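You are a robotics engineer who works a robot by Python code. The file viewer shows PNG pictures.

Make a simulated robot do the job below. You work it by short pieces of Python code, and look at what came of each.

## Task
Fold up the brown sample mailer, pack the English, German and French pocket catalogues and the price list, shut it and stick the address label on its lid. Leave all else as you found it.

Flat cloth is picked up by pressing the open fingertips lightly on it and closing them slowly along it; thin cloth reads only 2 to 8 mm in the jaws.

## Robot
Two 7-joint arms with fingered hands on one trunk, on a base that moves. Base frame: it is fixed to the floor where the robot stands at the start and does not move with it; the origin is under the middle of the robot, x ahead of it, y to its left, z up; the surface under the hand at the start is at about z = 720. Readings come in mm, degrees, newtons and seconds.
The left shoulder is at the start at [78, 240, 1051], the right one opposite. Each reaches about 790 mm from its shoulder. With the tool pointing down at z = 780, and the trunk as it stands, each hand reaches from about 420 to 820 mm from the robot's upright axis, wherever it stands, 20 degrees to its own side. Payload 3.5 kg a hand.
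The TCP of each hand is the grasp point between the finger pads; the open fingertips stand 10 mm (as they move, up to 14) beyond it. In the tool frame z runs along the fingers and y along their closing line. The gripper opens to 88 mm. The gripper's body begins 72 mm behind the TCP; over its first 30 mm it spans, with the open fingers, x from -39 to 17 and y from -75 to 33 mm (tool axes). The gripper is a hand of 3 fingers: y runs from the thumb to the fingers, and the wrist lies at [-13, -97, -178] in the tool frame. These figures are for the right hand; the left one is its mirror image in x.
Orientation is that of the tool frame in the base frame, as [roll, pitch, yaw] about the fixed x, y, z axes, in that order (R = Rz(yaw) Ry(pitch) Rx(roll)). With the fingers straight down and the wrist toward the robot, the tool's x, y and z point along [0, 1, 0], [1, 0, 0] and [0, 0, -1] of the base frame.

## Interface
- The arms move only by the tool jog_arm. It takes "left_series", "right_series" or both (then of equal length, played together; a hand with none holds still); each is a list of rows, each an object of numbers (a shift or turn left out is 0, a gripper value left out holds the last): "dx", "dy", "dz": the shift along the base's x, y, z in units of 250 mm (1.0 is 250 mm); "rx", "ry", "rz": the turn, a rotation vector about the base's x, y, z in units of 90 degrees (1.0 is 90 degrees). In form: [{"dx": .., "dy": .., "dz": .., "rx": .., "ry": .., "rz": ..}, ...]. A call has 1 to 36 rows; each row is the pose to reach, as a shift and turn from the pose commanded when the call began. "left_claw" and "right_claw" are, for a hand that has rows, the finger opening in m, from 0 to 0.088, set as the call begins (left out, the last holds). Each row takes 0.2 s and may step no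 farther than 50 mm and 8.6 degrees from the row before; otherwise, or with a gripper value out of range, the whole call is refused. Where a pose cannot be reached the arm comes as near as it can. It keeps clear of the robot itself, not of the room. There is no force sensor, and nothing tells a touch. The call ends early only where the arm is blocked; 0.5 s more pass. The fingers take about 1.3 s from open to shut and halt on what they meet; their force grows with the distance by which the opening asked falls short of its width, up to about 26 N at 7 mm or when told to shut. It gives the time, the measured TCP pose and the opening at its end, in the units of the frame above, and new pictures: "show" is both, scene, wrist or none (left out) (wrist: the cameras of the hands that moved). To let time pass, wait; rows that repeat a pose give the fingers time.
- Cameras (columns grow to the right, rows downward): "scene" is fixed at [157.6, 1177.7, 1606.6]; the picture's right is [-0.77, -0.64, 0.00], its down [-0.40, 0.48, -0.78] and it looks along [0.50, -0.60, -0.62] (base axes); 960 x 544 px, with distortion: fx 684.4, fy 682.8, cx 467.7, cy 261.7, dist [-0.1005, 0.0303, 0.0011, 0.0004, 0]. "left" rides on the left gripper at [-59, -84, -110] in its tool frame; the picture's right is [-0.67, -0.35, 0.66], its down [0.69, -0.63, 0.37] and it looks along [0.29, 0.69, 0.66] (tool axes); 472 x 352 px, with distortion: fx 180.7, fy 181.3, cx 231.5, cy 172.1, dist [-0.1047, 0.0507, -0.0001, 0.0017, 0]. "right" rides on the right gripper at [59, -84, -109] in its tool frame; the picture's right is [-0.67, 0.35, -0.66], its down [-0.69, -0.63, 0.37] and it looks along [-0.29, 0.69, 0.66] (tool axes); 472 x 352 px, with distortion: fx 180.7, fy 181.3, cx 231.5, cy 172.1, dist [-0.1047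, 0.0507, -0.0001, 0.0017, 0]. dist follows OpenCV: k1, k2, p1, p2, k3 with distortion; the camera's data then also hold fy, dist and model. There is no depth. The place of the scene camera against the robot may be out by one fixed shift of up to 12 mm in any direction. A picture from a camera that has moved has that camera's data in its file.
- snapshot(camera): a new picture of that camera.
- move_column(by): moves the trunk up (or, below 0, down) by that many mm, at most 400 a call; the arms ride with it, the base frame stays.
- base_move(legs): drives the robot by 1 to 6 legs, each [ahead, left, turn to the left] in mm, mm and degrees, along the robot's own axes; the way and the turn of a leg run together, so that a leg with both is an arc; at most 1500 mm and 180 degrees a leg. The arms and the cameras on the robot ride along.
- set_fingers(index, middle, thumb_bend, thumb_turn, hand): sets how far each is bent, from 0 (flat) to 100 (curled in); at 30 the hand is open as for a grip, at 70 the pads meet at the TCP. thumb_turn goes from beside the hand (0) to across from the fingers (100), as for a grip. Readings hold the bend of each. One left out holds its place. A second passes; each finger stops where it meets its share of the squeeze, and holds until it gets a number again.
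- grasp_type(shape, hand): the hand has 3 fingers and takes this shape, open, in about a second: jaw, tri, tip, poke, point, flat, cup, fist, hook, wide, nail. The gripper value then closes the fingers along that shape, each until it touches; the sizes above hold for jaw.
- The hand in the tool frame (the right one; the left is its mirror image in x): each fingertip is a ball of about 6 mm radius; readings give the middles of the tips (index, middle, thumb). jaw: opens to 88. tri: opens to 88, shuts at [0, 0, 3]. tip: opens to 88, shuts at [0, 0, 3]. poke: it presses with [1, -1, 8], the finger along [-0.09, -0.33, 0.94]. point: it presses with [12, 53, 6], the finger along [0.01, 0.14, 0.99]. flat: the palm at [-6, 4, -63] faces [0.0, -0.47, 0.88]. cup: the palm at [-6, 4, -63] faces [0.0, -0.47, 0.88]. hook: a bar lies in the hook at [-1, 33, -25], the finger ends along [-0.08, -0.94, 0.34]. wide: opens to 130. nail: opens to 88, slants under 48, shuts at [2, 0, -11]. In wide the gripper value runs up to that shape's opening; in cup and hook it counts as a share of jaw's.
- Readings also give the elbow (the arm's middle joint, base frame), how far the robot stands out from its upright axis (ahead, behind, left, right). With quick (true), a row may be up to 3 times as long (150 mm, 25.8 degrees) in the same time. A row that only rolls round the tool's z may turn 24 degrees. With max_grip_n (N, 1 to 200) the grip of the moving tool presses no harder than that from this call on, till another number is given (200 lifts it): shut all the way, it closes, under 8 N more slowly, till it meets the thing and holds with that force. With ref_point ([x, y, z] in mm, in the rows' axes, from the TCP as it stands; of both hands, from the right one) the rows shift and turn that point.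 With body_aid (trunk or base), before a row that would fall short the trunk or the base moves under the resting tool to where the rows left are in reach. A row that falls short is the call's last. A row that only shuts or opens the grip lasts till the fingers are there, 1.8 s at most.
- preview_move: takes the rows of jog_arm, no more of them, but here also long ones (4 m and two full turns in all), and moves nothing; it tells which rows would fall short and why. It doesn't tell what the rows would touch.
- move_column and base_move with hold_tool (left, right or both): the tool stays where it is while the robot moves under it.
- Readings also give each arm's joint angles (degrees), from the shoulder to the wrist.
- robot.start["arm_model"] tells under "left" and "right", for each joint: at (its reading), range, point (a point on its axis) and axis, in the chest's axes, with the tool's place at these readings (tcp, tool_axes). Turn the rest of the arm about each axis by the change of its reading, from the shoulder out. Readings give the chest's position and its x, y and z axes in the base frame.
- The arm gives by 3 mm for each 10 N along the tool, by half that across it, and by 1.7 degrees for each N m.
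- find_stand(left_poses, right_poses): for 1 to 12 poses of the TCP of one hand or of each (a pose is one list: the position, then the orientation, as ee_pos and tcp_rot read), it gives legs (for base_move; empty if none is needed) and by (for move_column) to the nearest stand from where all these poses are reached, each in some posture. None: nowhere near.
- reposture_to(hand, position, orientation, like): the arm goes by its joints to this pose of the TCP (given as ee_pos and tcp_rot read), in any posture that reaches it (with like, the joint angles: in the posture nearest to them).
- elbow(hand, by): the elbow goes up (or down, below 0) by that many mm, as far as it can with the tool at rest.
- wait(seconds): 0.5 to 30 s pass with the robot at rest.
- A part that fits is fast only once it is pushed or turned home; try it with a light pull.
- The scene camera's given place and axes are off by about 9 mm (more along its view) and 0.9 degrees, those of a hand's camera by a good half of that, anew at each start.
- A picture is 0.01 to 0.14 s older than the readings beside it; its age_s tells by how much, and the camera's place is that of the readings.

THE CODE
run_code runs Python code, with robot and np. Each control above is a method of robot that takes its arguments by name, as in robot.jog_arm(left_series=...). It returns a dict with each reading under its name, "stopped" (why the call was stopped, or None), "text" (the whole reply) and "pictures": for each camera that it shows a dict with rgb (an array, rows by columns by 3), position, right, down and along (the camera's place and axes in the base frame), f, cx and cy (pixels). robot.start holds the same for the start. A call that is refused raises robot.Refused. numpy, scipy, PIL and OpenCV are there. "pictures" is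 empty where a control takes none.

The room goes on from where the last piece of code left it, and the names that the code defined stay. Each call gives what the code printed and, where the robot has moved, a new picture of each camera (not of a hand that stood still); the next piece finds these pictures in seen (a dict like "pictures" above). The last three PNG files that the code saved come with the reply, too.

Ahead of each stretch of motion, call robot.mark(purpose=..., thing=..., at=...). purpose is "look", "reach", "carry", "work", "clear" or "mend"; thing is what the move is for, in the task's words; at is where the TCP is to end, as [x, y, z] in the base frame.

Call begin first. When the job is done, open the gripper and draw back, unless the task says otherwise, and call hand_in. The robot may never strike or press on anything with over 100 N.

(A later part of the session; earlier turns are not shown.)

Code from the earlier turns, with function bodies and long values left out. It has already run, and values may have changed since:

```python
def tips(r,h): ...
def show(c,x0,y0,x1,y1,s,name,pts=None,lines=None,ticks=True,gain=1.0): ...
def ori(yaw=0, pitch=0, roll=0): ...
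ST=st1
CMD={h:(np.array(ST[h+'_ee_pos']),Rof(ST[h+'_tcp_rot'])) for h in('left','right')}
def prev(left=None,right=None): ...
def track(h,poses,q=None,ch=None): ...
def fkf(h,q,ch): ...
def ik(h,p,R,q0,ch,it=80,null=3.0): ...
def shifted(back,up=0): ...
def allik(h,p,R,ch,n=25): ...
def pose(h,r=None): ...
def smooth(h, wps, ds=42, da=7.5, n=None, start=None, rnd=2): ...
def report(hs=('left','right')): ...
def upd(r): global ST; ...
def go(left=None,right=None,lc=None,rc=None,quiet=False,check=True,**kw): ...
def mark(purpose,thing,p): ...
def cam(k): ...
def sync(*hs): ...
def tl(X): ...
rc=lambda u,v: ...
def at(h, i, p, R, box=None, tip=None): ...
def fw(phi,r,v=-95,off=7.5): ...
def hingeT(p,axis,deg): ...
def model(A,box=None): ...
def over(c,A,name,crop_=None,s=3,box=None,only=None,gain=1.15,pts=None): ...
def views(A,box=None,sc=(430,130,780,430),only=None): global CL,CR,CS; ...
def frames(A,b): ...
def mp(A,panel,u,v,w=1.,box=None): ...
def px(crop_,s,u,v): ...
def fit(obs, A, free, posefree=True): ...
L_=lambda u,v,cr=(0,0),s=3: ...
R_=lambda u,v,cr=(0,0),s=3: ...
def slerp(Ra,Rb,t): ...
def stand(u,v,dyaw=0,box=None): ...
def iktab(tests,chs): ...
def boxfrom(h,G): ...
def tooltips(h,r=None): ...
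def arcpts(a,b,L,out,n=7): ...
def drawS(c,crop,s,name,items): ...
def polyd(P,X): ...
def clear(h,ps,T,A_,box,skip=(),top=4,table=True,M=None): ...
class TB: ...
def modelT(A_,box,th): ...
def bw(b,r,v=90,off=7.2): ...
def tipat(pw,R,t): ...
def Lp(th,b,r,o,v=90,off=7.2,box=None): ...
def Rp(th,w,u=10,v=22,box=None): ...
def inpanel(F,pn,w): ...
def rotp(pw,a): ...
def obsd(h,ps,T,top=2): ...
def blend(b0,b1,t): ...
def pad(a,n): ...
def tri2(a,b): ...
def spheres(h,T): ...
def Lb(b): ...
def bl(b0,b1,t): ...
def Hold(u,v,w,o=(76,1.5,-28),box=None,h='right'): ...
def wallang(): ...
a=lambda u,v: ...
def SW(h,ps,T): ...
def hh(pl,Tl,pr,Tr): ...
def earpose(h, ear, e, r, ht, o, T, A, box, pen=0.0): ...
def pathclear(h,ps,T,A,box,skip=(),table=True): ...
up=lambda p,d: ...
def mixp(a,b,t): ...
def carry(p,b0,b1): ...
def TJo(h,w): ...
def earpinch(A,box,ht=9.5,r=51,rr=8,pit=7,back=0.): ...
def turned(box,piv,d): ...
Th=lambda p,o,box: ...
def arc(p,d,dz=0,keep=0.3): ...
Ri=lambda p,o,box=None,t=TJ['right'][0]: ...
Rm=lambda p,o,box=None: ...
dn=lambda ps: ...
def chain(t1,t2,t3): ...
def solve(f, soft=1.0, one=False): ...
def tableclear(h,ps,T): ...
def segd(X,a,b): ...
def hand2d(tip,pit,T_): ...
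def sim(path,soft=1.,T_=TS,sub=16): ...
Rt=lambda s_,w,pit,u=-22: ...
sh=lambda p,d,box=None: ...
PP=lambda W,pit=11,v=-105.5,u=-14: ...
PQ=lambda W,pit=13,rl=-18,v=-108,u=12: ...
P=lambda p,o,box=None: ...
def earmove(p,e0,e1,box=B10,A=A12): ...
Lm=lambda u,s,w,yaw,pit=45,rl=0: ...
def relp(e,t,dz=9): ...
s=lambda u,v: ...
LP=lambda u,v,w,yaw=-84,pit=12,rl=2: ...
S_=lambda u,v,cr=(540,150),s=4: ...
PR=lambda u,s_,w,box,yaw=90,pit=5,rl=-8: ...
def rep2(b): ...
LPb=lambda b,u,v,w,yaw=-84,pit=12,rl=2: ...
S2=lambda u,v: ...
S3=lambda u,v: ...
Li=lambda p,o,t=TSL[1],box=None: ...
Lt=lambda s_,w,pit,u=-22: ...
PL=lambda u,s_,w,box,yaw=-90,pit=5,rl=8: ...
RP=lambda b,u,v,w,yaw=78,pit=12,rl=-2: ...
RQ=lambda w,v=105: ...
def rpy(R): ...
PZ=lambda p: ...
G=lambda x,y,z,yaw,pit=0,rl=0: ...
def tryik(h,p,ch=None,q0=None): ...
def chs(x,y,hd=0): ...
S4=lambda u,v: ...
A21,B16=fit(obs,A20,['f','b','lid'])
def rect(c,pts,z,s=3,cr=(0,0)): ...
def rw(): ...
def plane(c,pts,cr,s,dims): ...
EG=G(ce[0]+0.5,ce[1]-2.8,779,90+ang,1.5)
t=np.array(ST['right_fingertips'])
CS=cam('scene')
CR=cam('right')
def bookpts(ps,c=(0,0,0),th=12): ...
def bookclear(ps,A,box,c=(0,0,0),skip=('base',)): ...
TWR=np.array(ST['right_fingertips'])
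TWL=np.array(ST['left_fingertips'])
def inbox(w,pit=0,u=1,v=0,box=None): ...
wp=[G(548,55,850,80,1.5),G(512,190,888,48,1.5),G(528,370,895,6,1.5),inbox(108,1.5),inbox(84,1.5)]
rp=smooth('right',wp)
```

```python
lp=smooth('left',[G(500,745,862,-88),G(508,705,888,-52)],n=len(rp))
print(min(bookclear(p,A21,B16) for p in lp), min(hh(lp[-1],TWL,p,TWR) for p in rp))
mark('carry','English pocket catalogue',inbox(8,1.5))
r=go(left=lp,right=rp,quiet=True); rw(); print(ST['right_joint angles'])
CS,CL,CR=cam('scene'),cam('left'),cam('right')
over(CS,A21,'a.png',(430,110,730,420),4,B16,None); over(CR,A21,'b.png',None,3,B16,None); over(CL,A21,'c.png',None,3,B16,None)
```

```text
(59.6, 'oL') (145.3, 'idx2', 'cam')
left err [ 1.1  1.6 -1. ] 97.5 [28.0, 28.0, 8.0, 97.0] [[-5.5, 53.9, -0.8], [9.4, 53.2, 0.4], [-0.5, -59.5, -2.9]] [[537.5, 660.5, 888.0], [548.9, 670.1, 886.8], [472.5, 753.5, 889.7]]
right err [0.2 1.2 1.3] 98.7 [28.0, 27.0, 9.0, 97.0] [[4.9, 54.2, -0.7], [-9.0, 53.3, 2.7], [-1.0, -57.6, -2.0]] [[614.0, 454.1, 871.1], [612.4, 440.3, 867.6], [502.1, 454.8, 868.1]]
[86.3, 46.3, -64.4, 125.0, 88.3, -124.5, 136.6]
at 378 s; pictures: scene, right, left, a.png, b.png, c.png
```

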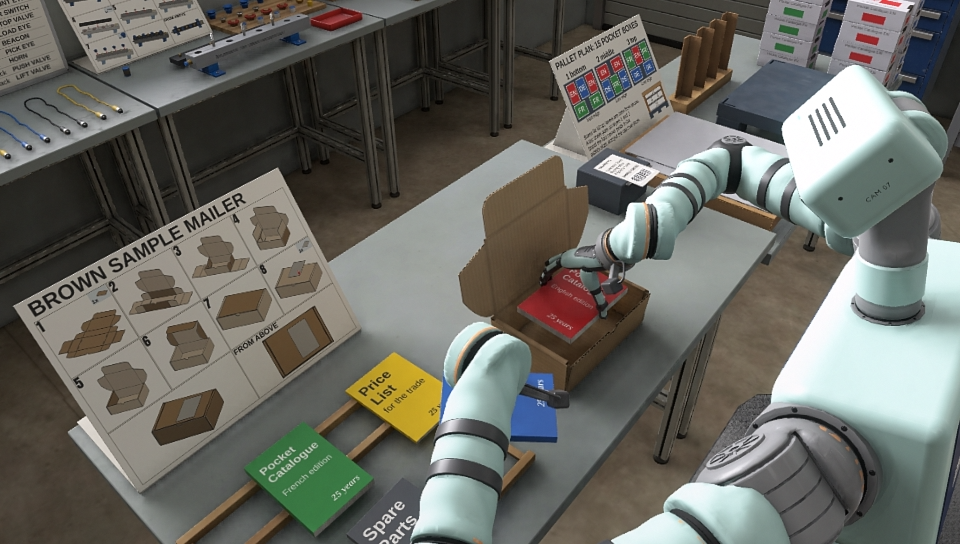

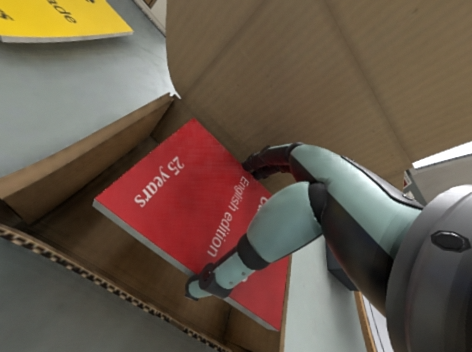

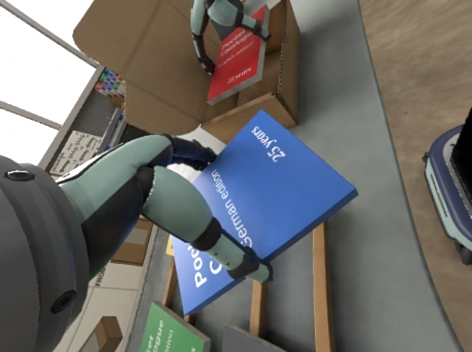

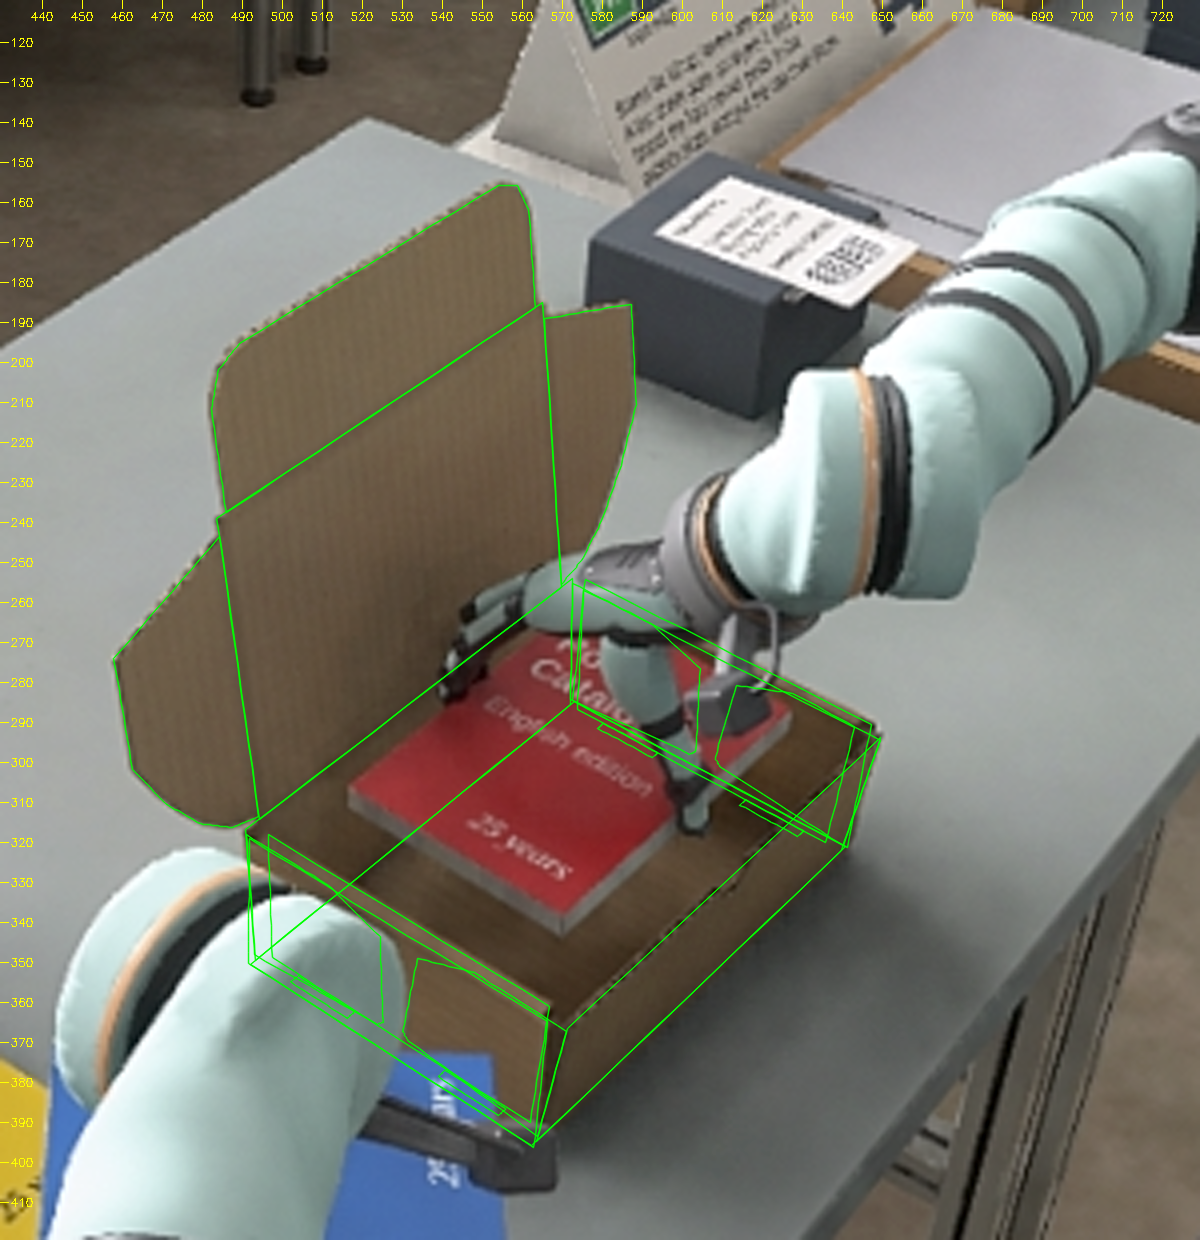

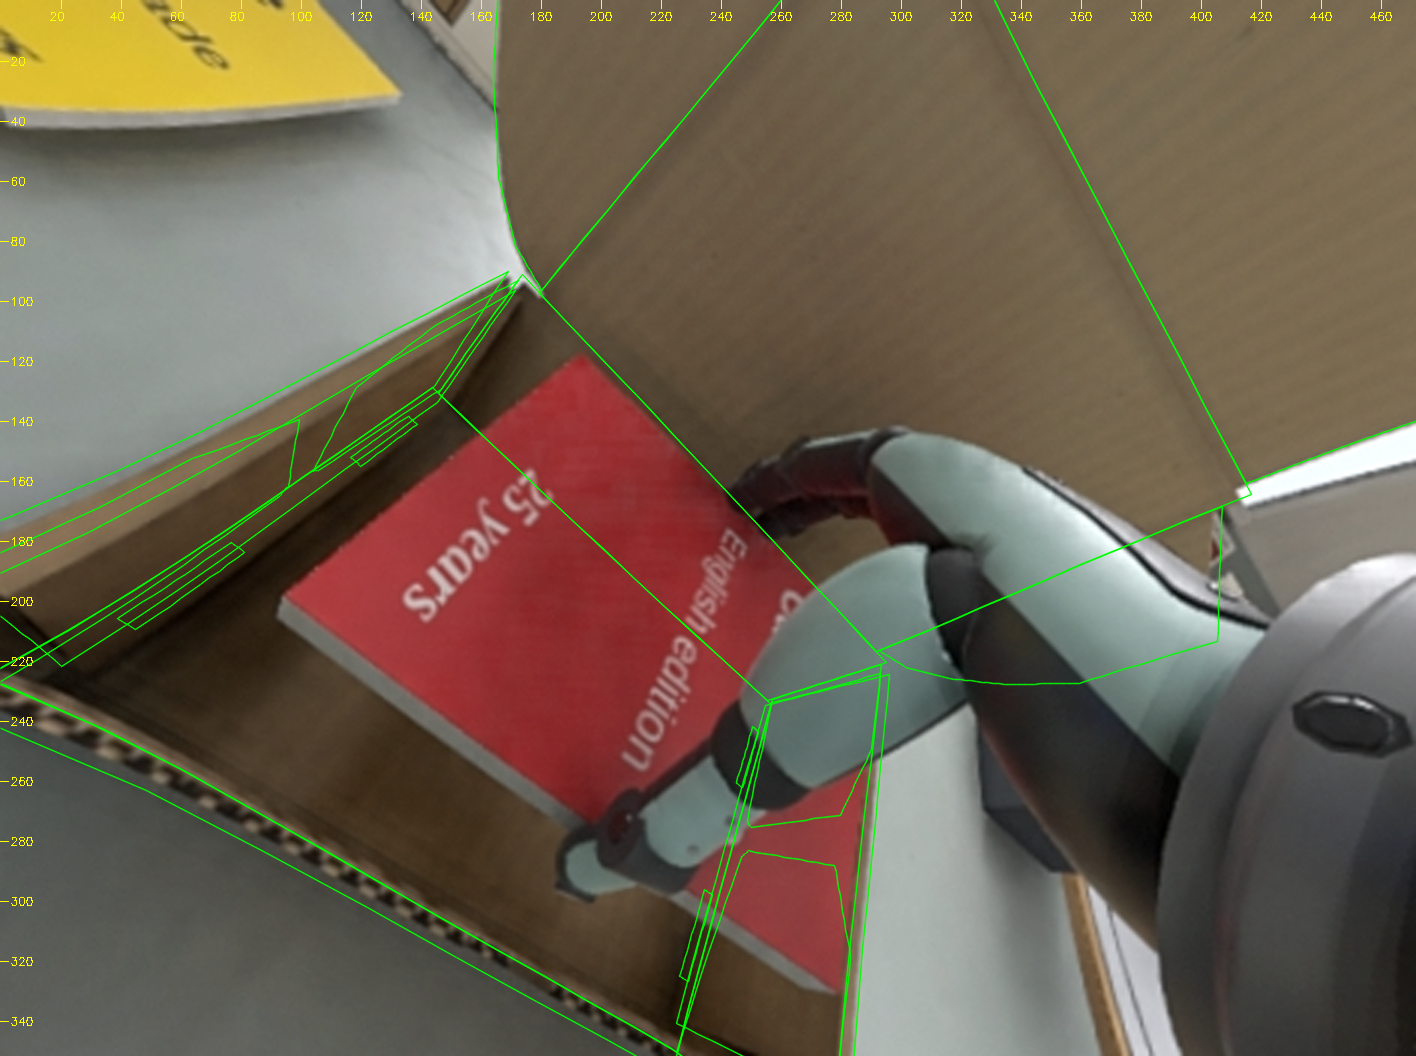

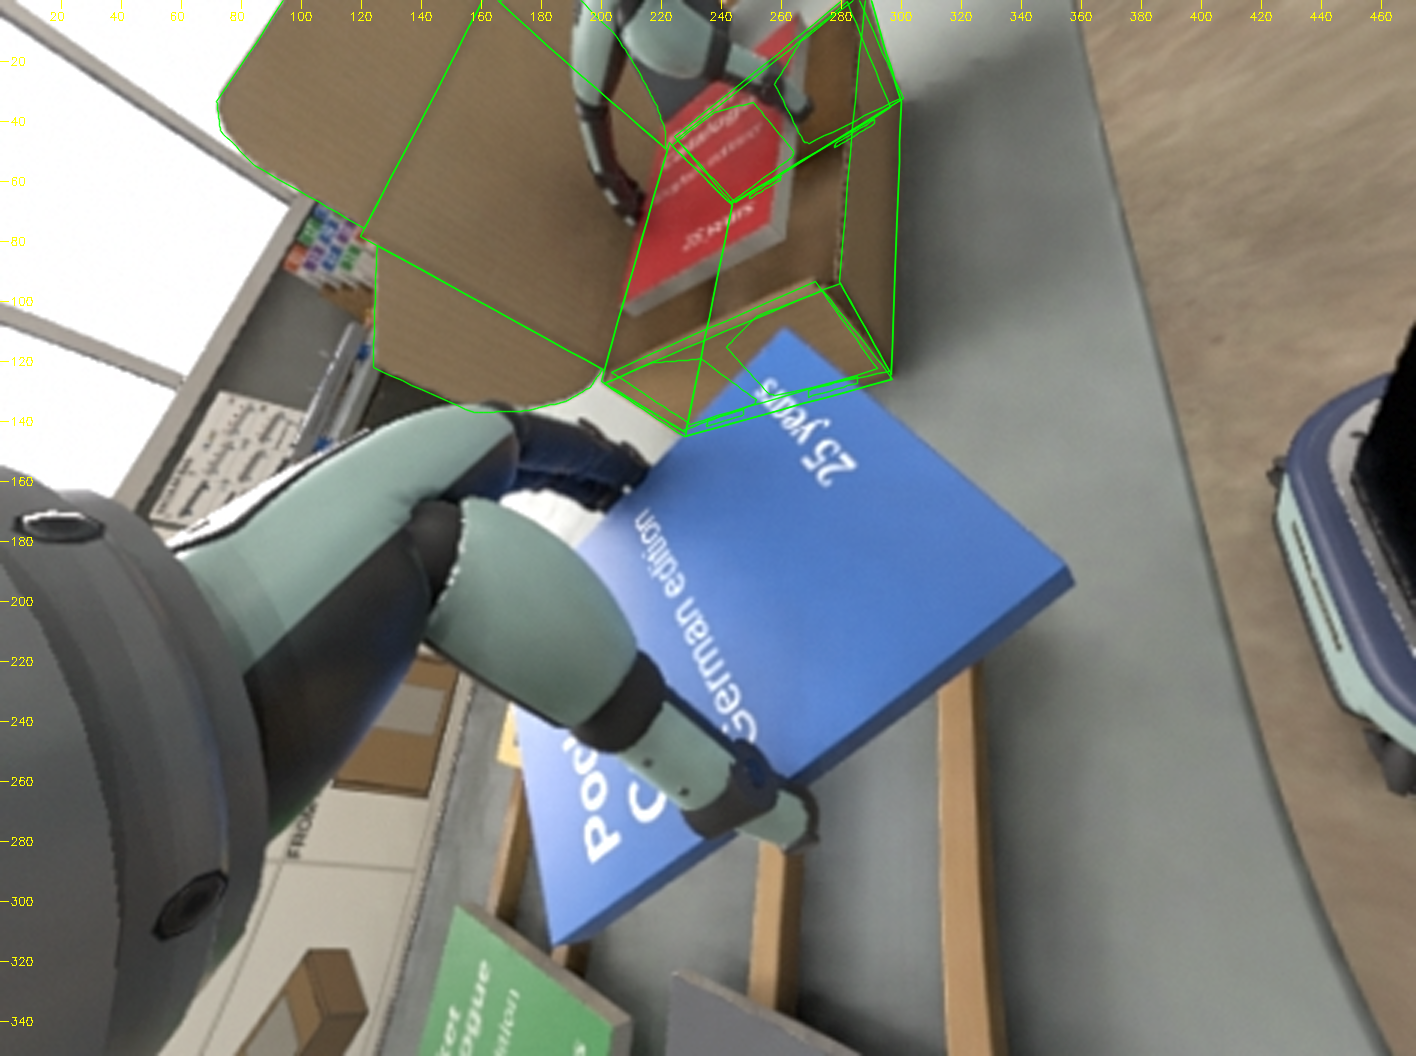

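```python
r=go(right=[inbox(w,1.5) for w in (66,42,22,11,7)],quiet=True); rw()
print(B16.L(tips(ST,'right')).round(1))
mark('clear','English pocket catalogue',inbox(100,1.5))
r=go(right=[CMD['right']],rc=110,quiet=True); rw()
print(B16.L(tips(ST,'right')).round(1))
CS,CR=cam('scene'),cam('right')
over(CS,A21,'a.png',(470,220,680,410),6,B16,None); show(CR,0,30,400,352,3.3,'b.png',gain=1.5)
```

```text
left err [ 1.2  1.6 -1. ] 97.6 [28.0, 28.0, 5.0, 98.0] [[-5.5, 53.9, -0.8], [8.5, 53.1, 1.7], [-0.5, -59.5, -2.9]] [[537.6, 660.5, 888.0], [548.3, 669.6, 885.5], [472.6, 753.5, 889.7]]
right err [-0.6  3.3  2.5] 98.2 [29.0, 28.0, 5.0, 98.0] [[6.0, 53.8, -1.3], [-9.0, 52.9, 1.9], [-0.8, -58.4, -4.0]] [[612.9, 457.2, 796.0], [611.2, 442.3, 792.7], [500.4, 457.3, 794.2]]
[[ 54.    8.9  13. ]
 [ 53.1  -6.1   9.7]
 [-58.3   2.8  11.2]]
left err [ 1.1  1.6 -1. ] 97.6 [28.0, 28.0, 5.0, 98.0] [[-5.5, 53.9, -0.8], [8.5, 53.1, 1.7], [-0.5, -59.5, -2.9]] [[537.5, 660.5, 888.0], [548.2, 669.6, 885.5], [472.5, 753.5, 889.7]]
right err [-0.3  3.3  2.5] 110.5 [24.0, 22.0, 0.0, 100.0] [[5.8, 58.5, -2.6], [-8.9, 61.9, -3.2], [-0.1, -62.9, -6.3]] [[617.8, 456.7, 797.4], [620.3, 441.8, 798.2], [496.2, 458.3, 796.3]]
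[[ 58.9   8.6  14.4]
 [ 62.2  -6.1  15.2]
 [-62.5   3.6  13.3]]
at 381 s; pictures: scene, right, a.png, b.png
```

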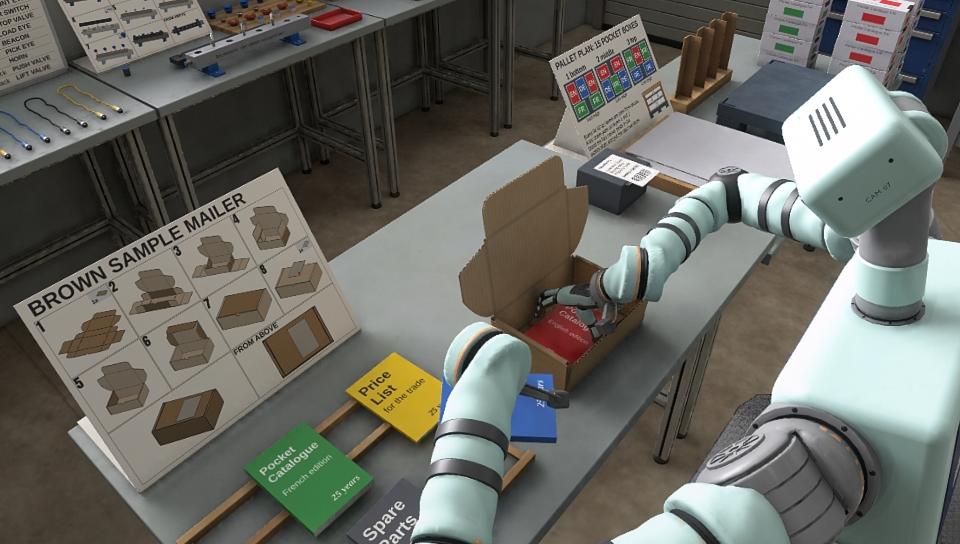

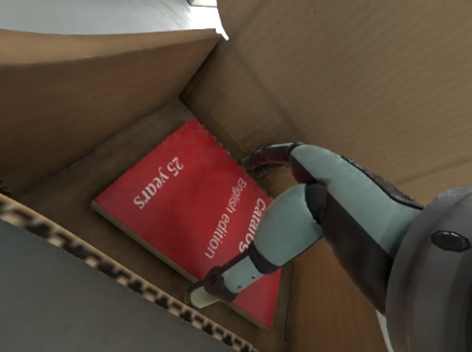

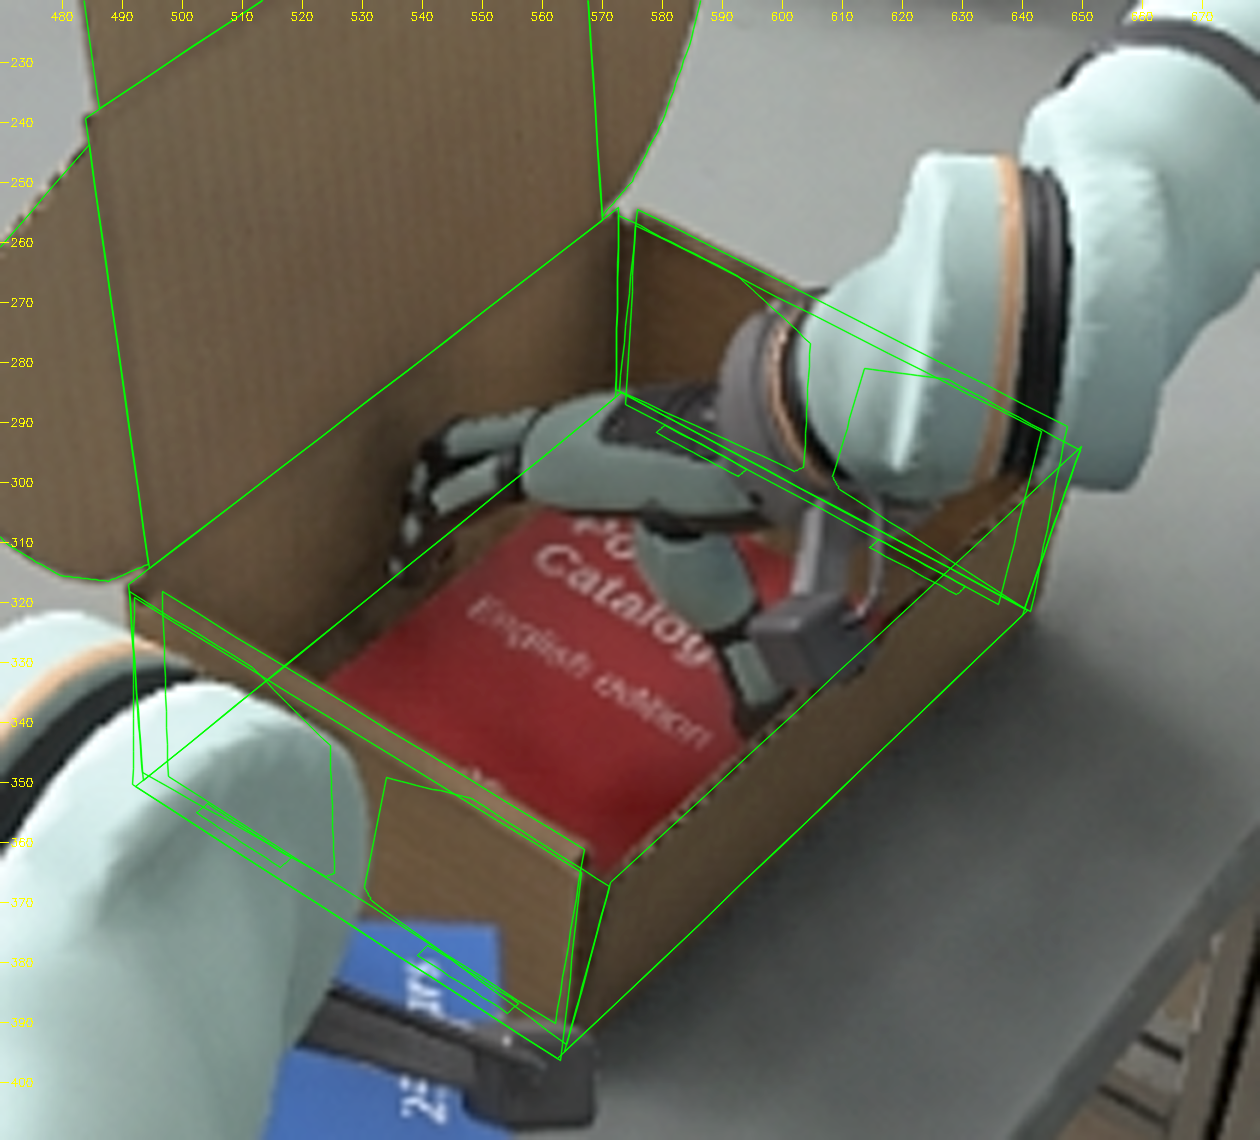

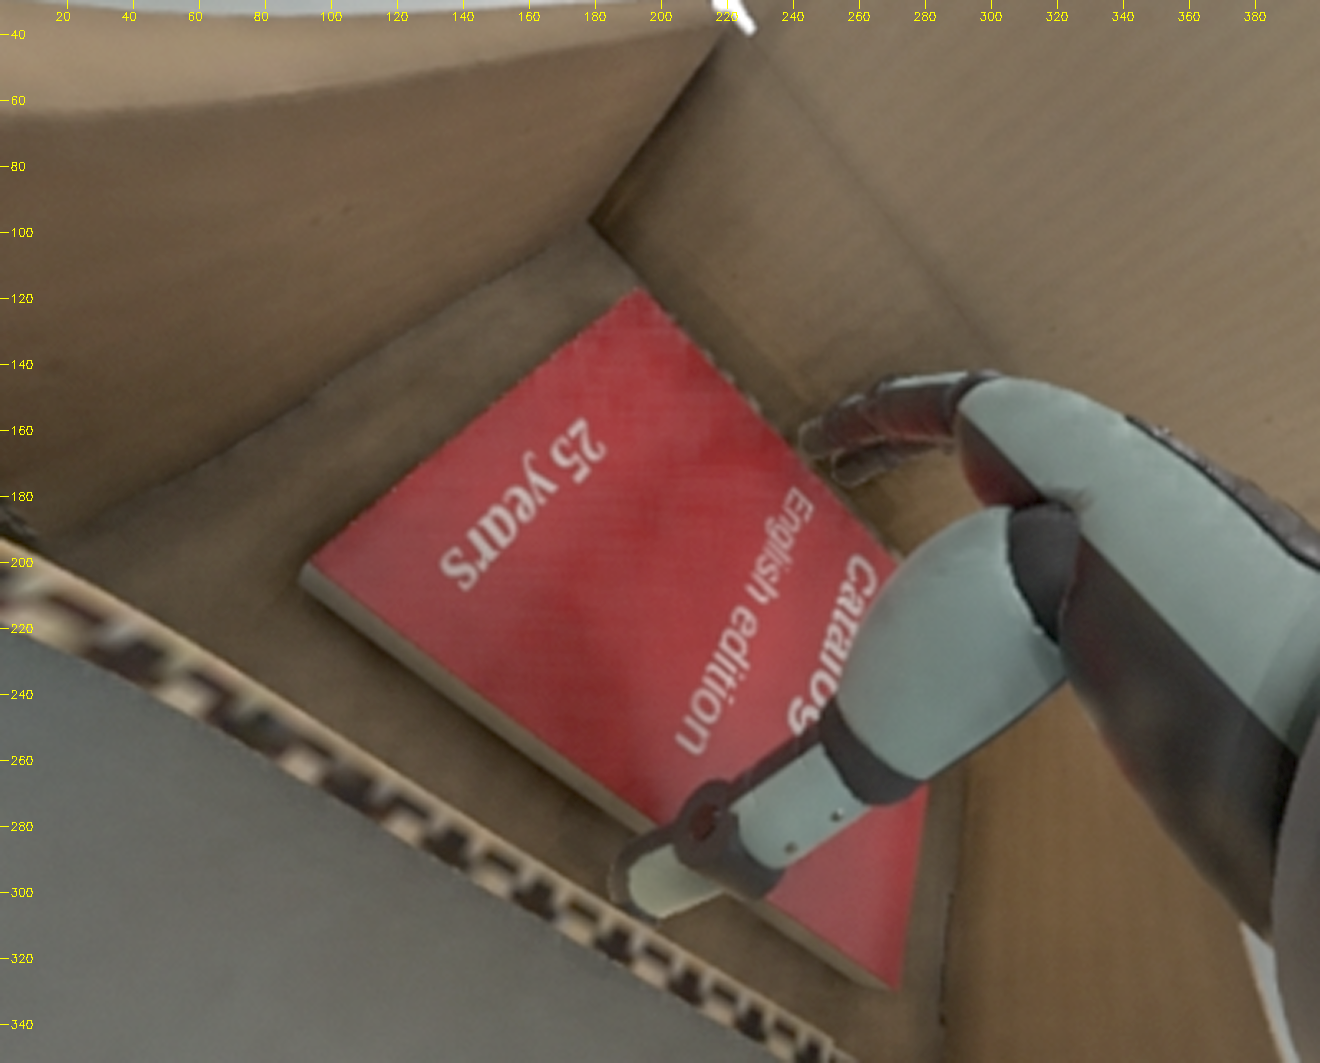

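```python
import inspect
print(rw())
print(CMD)
```

```text
left err [ 1.1  1.6 -1. ] 97.6 [28.0, 28.0, 5.0, 98.0] [[-5.5, 53.9, -0.8], [8.5, 53.1, 1.7], [-0.5, -59.5, -2.9]] [[537.5, 660.5, 888.0], [548.2, 669.6, 885.5], [472.5, 753.5, 889.7]]
right err [-0.3  3.3  2.5] 110.5 [24.0, 22.0, 0.0, 100.0] [[5.8, 58.5, -2.6], [-8.9, 61.9, -3.2], [-0.1, -62.9, -6.3]] [[617.8, 456.7, 797.4], [620.3, 441.8, 798.2], [496.2, 458.3, 796.3]]
None
{'left': (array([508., 705., 888.]), array([[ 0.78801075,  0.61566148,  0.        ],
       [ 0.61566148, -0.78801075,  0.        ],
       [ 0.        ,  0.        , -1.        ]])), 'right': (array([559.46641961, 451.23714149, 790.        ]), array([[ 0.05427938,  0.99818362,  0.02613836],
       [ 0.99852579, -0.05426078, -0.00142087],
       [ 0.        ,  0.02617695, -0.99965732]]))}
at 381 s; pictures: none, as the robot has not moved
```

```python
print(TWL,TWR)
pr=smooth('right',[inbox(60,1.5),inbox(115,1.5),G(520,250,905,0)])
print(len(pr),prev(right=pr))
Tr=tips(ST,'right');print(Tr)
for p in pr: print(p[0].round(),clear('right',p,Tr,A21,B16,skip=('base',),top=2,table=False))
pl=smooth('left',[G(520,560,895,-20),inbox(108,0,0),inbox(84,0,1)])
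Tl=tips(ST,'left')
for p in pl: print(p[0].round(),clear('left',p,Tl,A21,B16,skip=('base',),top=1,table=False),bookclear(p,A21,B16,(0,-3,-2)))
print(prev(left=pl))
```

```text
[[ -5.5  53.9  -0.8]
 [  9.4  53.2   0.4]
 [  1.4 -59.4  -2.6]] [[  5.4  55.7  -2.2]
 [ -8.8  54.8   0.8]
 [  0.8 -56.8  -2.5]]
9 every row is in reach
right fingertips at the last pose, as now bent (base frame): [[579.0, 258.0, 911.0], [582.0, 243.0, 911.0], [457.0, 252.0, 913.0]]
[[617.79377921 456.72708932 797.44561529]
 [620.26325589 441.84857996 798.18158002]
 [496.20943564 458.25248109 796.27063494]]
[559. 451. 812.] [(14.8, 'b', 'th1'), (20.8, 'iL', 'th1')]
[559. 451. 849.] [(9.0, 'b', 'th1'), (13.0, 'iL', 'th1')]
[559. 447. 885.] [(6.0, 'b', 'mid1'), (14.7, 'beL', 'idx1')]
[552. 414. 898.] [(-0.6, 'b', 'mid1'), (4.9, 'lid', 'idx1')]
[545. 377. 901.] [(-7.0, 'b', 'mid1'), (0.4, 'lid', 'idx1')]
[538. 341. 902.] [(-5.0, 'b', 'mid1'), (0.8, 'lid', 'idx1')]
[531. 305. 903.] [(1.2, 'b', 'mid1'), (4.5, 'lid', 'idx1')]
[524. 268. 904.] [(-15.3, 'oR', 'th1'), (-11.1, 'iR', 'th1')]
[520. 250. 905.] [(-7.6, 'iR', 'idx1'), (-7.2, 'beR', 'idx1')]
[510. 687. 889.] [(79.0, 'lfL', 'idx1')] (46.0, 'oL')
[512. 656. 890.] [(66.7, 'lfL', 'idx1')] (31.5, 'oL')
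[515. 625. 892.] [(53.7, 'oL', 'idx1')] (32.8, 'iL')
[518. 594. 893.] [(36.6, 'oL', 'th1')] (34.2, 'oL')
[523. 561. 894.] [(15.8, 'oL', 'th1')] (35.0, 'iL')
[533. 525. 894.] [(-8.6, 'oL', 'th1')] (34.6, 'oL')
[545. 489. 892.] [(-14.6, 'b', 'th1')] (33.3, 'iL')
[557. 455. 884.] [(-5.4, 'b', 'th1')] (29.9, 'lid')
[559. 451. 867.] [(-2.4, 'b', 'th1')] (24.9, 'f')
left hand would fall short: row 7, 8, 9 (row 7: the arm would meet the other arm; short by 15.0 mm and 2.0 degrees; the last pose is in reach with the trunk moved by -100.0 mm; with body_aid the robot looks for a place from which the rows are in reach)
left fingertips at the last pose, as now bent (base frame): [[613.0, 445.0, 868.0], [613.0, 459.0, 866.0], [501.0, 457.0, 870.0]]
at 381 s; pictures: scene
```

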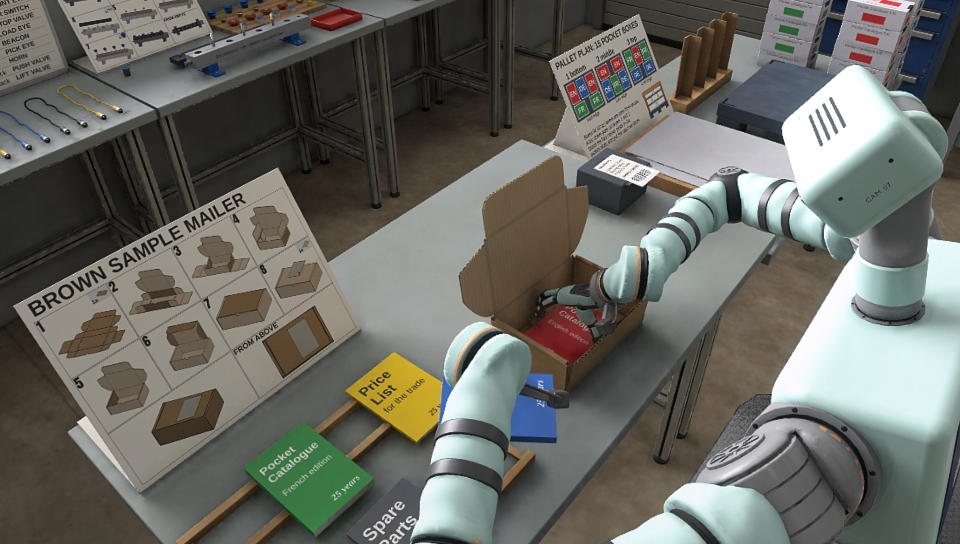

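```python
def Tt(h):
    p,R=pose(h); return (tips(ST,h)-p)@R
Tr=Tt('right');Tl=Tt('left');print(Tr.round(1),Tl.round(1))
pr=smooth('right',[inbox(60,1.5),inbox(112,1.5,u=-3),G(520,250,905,0)])
for p in pr: print(p[0].round(),clear('right',p,Tr,A21,B16,skip=('base',),top=2,table=False))
pl=smooth('left',[G(520,560,895,-20),inbox(108,0,0),inbox(84,0,1)])
for p in pl: print(p[0].round(),clear('left',p,Tl,A21,B16,skip=('base',),top=1,table=False),bookclear(p,A21,B16,(0,-3,-2)))
```

```text
[[  5.8  58.5  -2.6]
 [ -8.9  61.9  -3.2]
 [ -0.1 -62.9  -6.3]] [[ -5.5  53.9  -0.8]
 [  8.5  53.1   1.7]
 [ -0.5 -59.5  -2.9]]
[559. 451. 812.] [(3.3, 'b', 'mid6'), (5.5, 'f', 'th7')]
[559. 451. 849.] [(7.5, 'b', 'mid7'), (7.5, 'lid', 'mid7')]
[555. 446. 884.] [(15.9, 'lid', 'mid7'), (31.9, 'f', 'th7')]
[549. 413. 896.] [(22.4, 'lid', 'mid7'), (42.3, 'f', 'th7')]
[542. 377. 899.] [(27.1, 'lid', 'mid7'), (30.7, 'lfR', 'mid7')]
[536. 341. 901.] [(31.6, 'lfR', 'mid7'), (35.6, 'lid', 'idx7')]
[530. 304. 902.] [(36.2, 'lfR', 'mid7'), (53.0, 'oR', 'idx7')]
[523. 268. 904.] [(49.3, 'lfR', 'idx7'), (78.0, 'oR', 'idx7')]
[520. 250. 905.] [(59.1, 'lfR', 'idx7'), (93.0, 'oR', 'idx7')]
[510. 687. 889.] [(81.2, 'oL', 'idx7')] (46.0, 'oL')
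[512. 656. 890.] [(59.1, 'oL', 'idx7')] (31.5, 'oL')
[515. 625. 892.] [(41.6, 'oL', 'idx7')] (32.8, 'iL')
[518. 594. 893.] [(33.6, 'oL', 'idx7')] (34.2, 'oL')
[523. 561. 894.] [(32.0, 'iL', 'mid7')] (35.0, 'iL')
[533. 525. 894.] [(38.5, 'f', 'th7')] (34.6, 'oL')
[545. 489. 892.] [(35.3, 'lid', 'mid6')] (33.3, 'iL')
[557. 455. 884.] [(20.6, 'lid', 'mid6')] (29.9, 'lid')
[559. 451. 867.] [(15.8, 'lid', 'mid6')] (24.9, 'f')
at 381 s; pictures: none, as the robot has not moved
```

```python
mark('clear','English pocket catalogue',pr[-1])
r=go(right=pr)
mark('carry','German pocket catalogue',inbox(20))
pl=smooth('left',[G(520,560,895,-20),inbox(108,0,0),inbox(84,0,1)])
r=go(left=pl)
rw()
views(A21,B16)
```

```text
right tcp [  85.5 -114.7  123.3] err [-1.5  2.3  1.3] [-0.  -0.8 -0.5] open 110.7 tips [[145.6, -110.2, 127.9], [146.3, -124.2, 127.0], [23.2, -114.8, 128.0]] q [60.0, 94.0, -36.0, 141.0, 89.0, -88.0, 97.0]
left tcp [128.3  86.7  83.6] err [ 1.8  2.5 -0.4] [ 0.5 -0.  -0.2] open 96.7 tips [[180.8, 78.6, 84.0], [181.7, 92.0, 81.7], [68.7, 91.0, 86.2]] q [96.0, 27.0, -69.0, 107.0, 88.0, -121.0, 132.0]
left err [ 1.8  2.5 -0.4] 96.7 [29.0, 28.0, 5.0, 98.0] [[-5.1, 52.9, -0.4], [8.3, 53.0, 2.0], [0.9, -59.7, -2.6]] [[613.8, 445.6, 867.0], [614.7, 459.0, 864.7], [501.7, 458.0, 869.2]]
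right err [-0.9  1.2  0.2] 110.7 [23.0, 23.0, 0.0, 100.0] [[5.0, 60.1, -3.8], [-9.0, 60.9, -2.8], [-0.6, -62.2, -5.6]] [[579.2, 255.7, 909.8], [579.9, 241.7, 908.8], [456.8, 251.1, 909.9]]
at 387 s; pictures: scene, right, left, a.png, b.png, c.png
```

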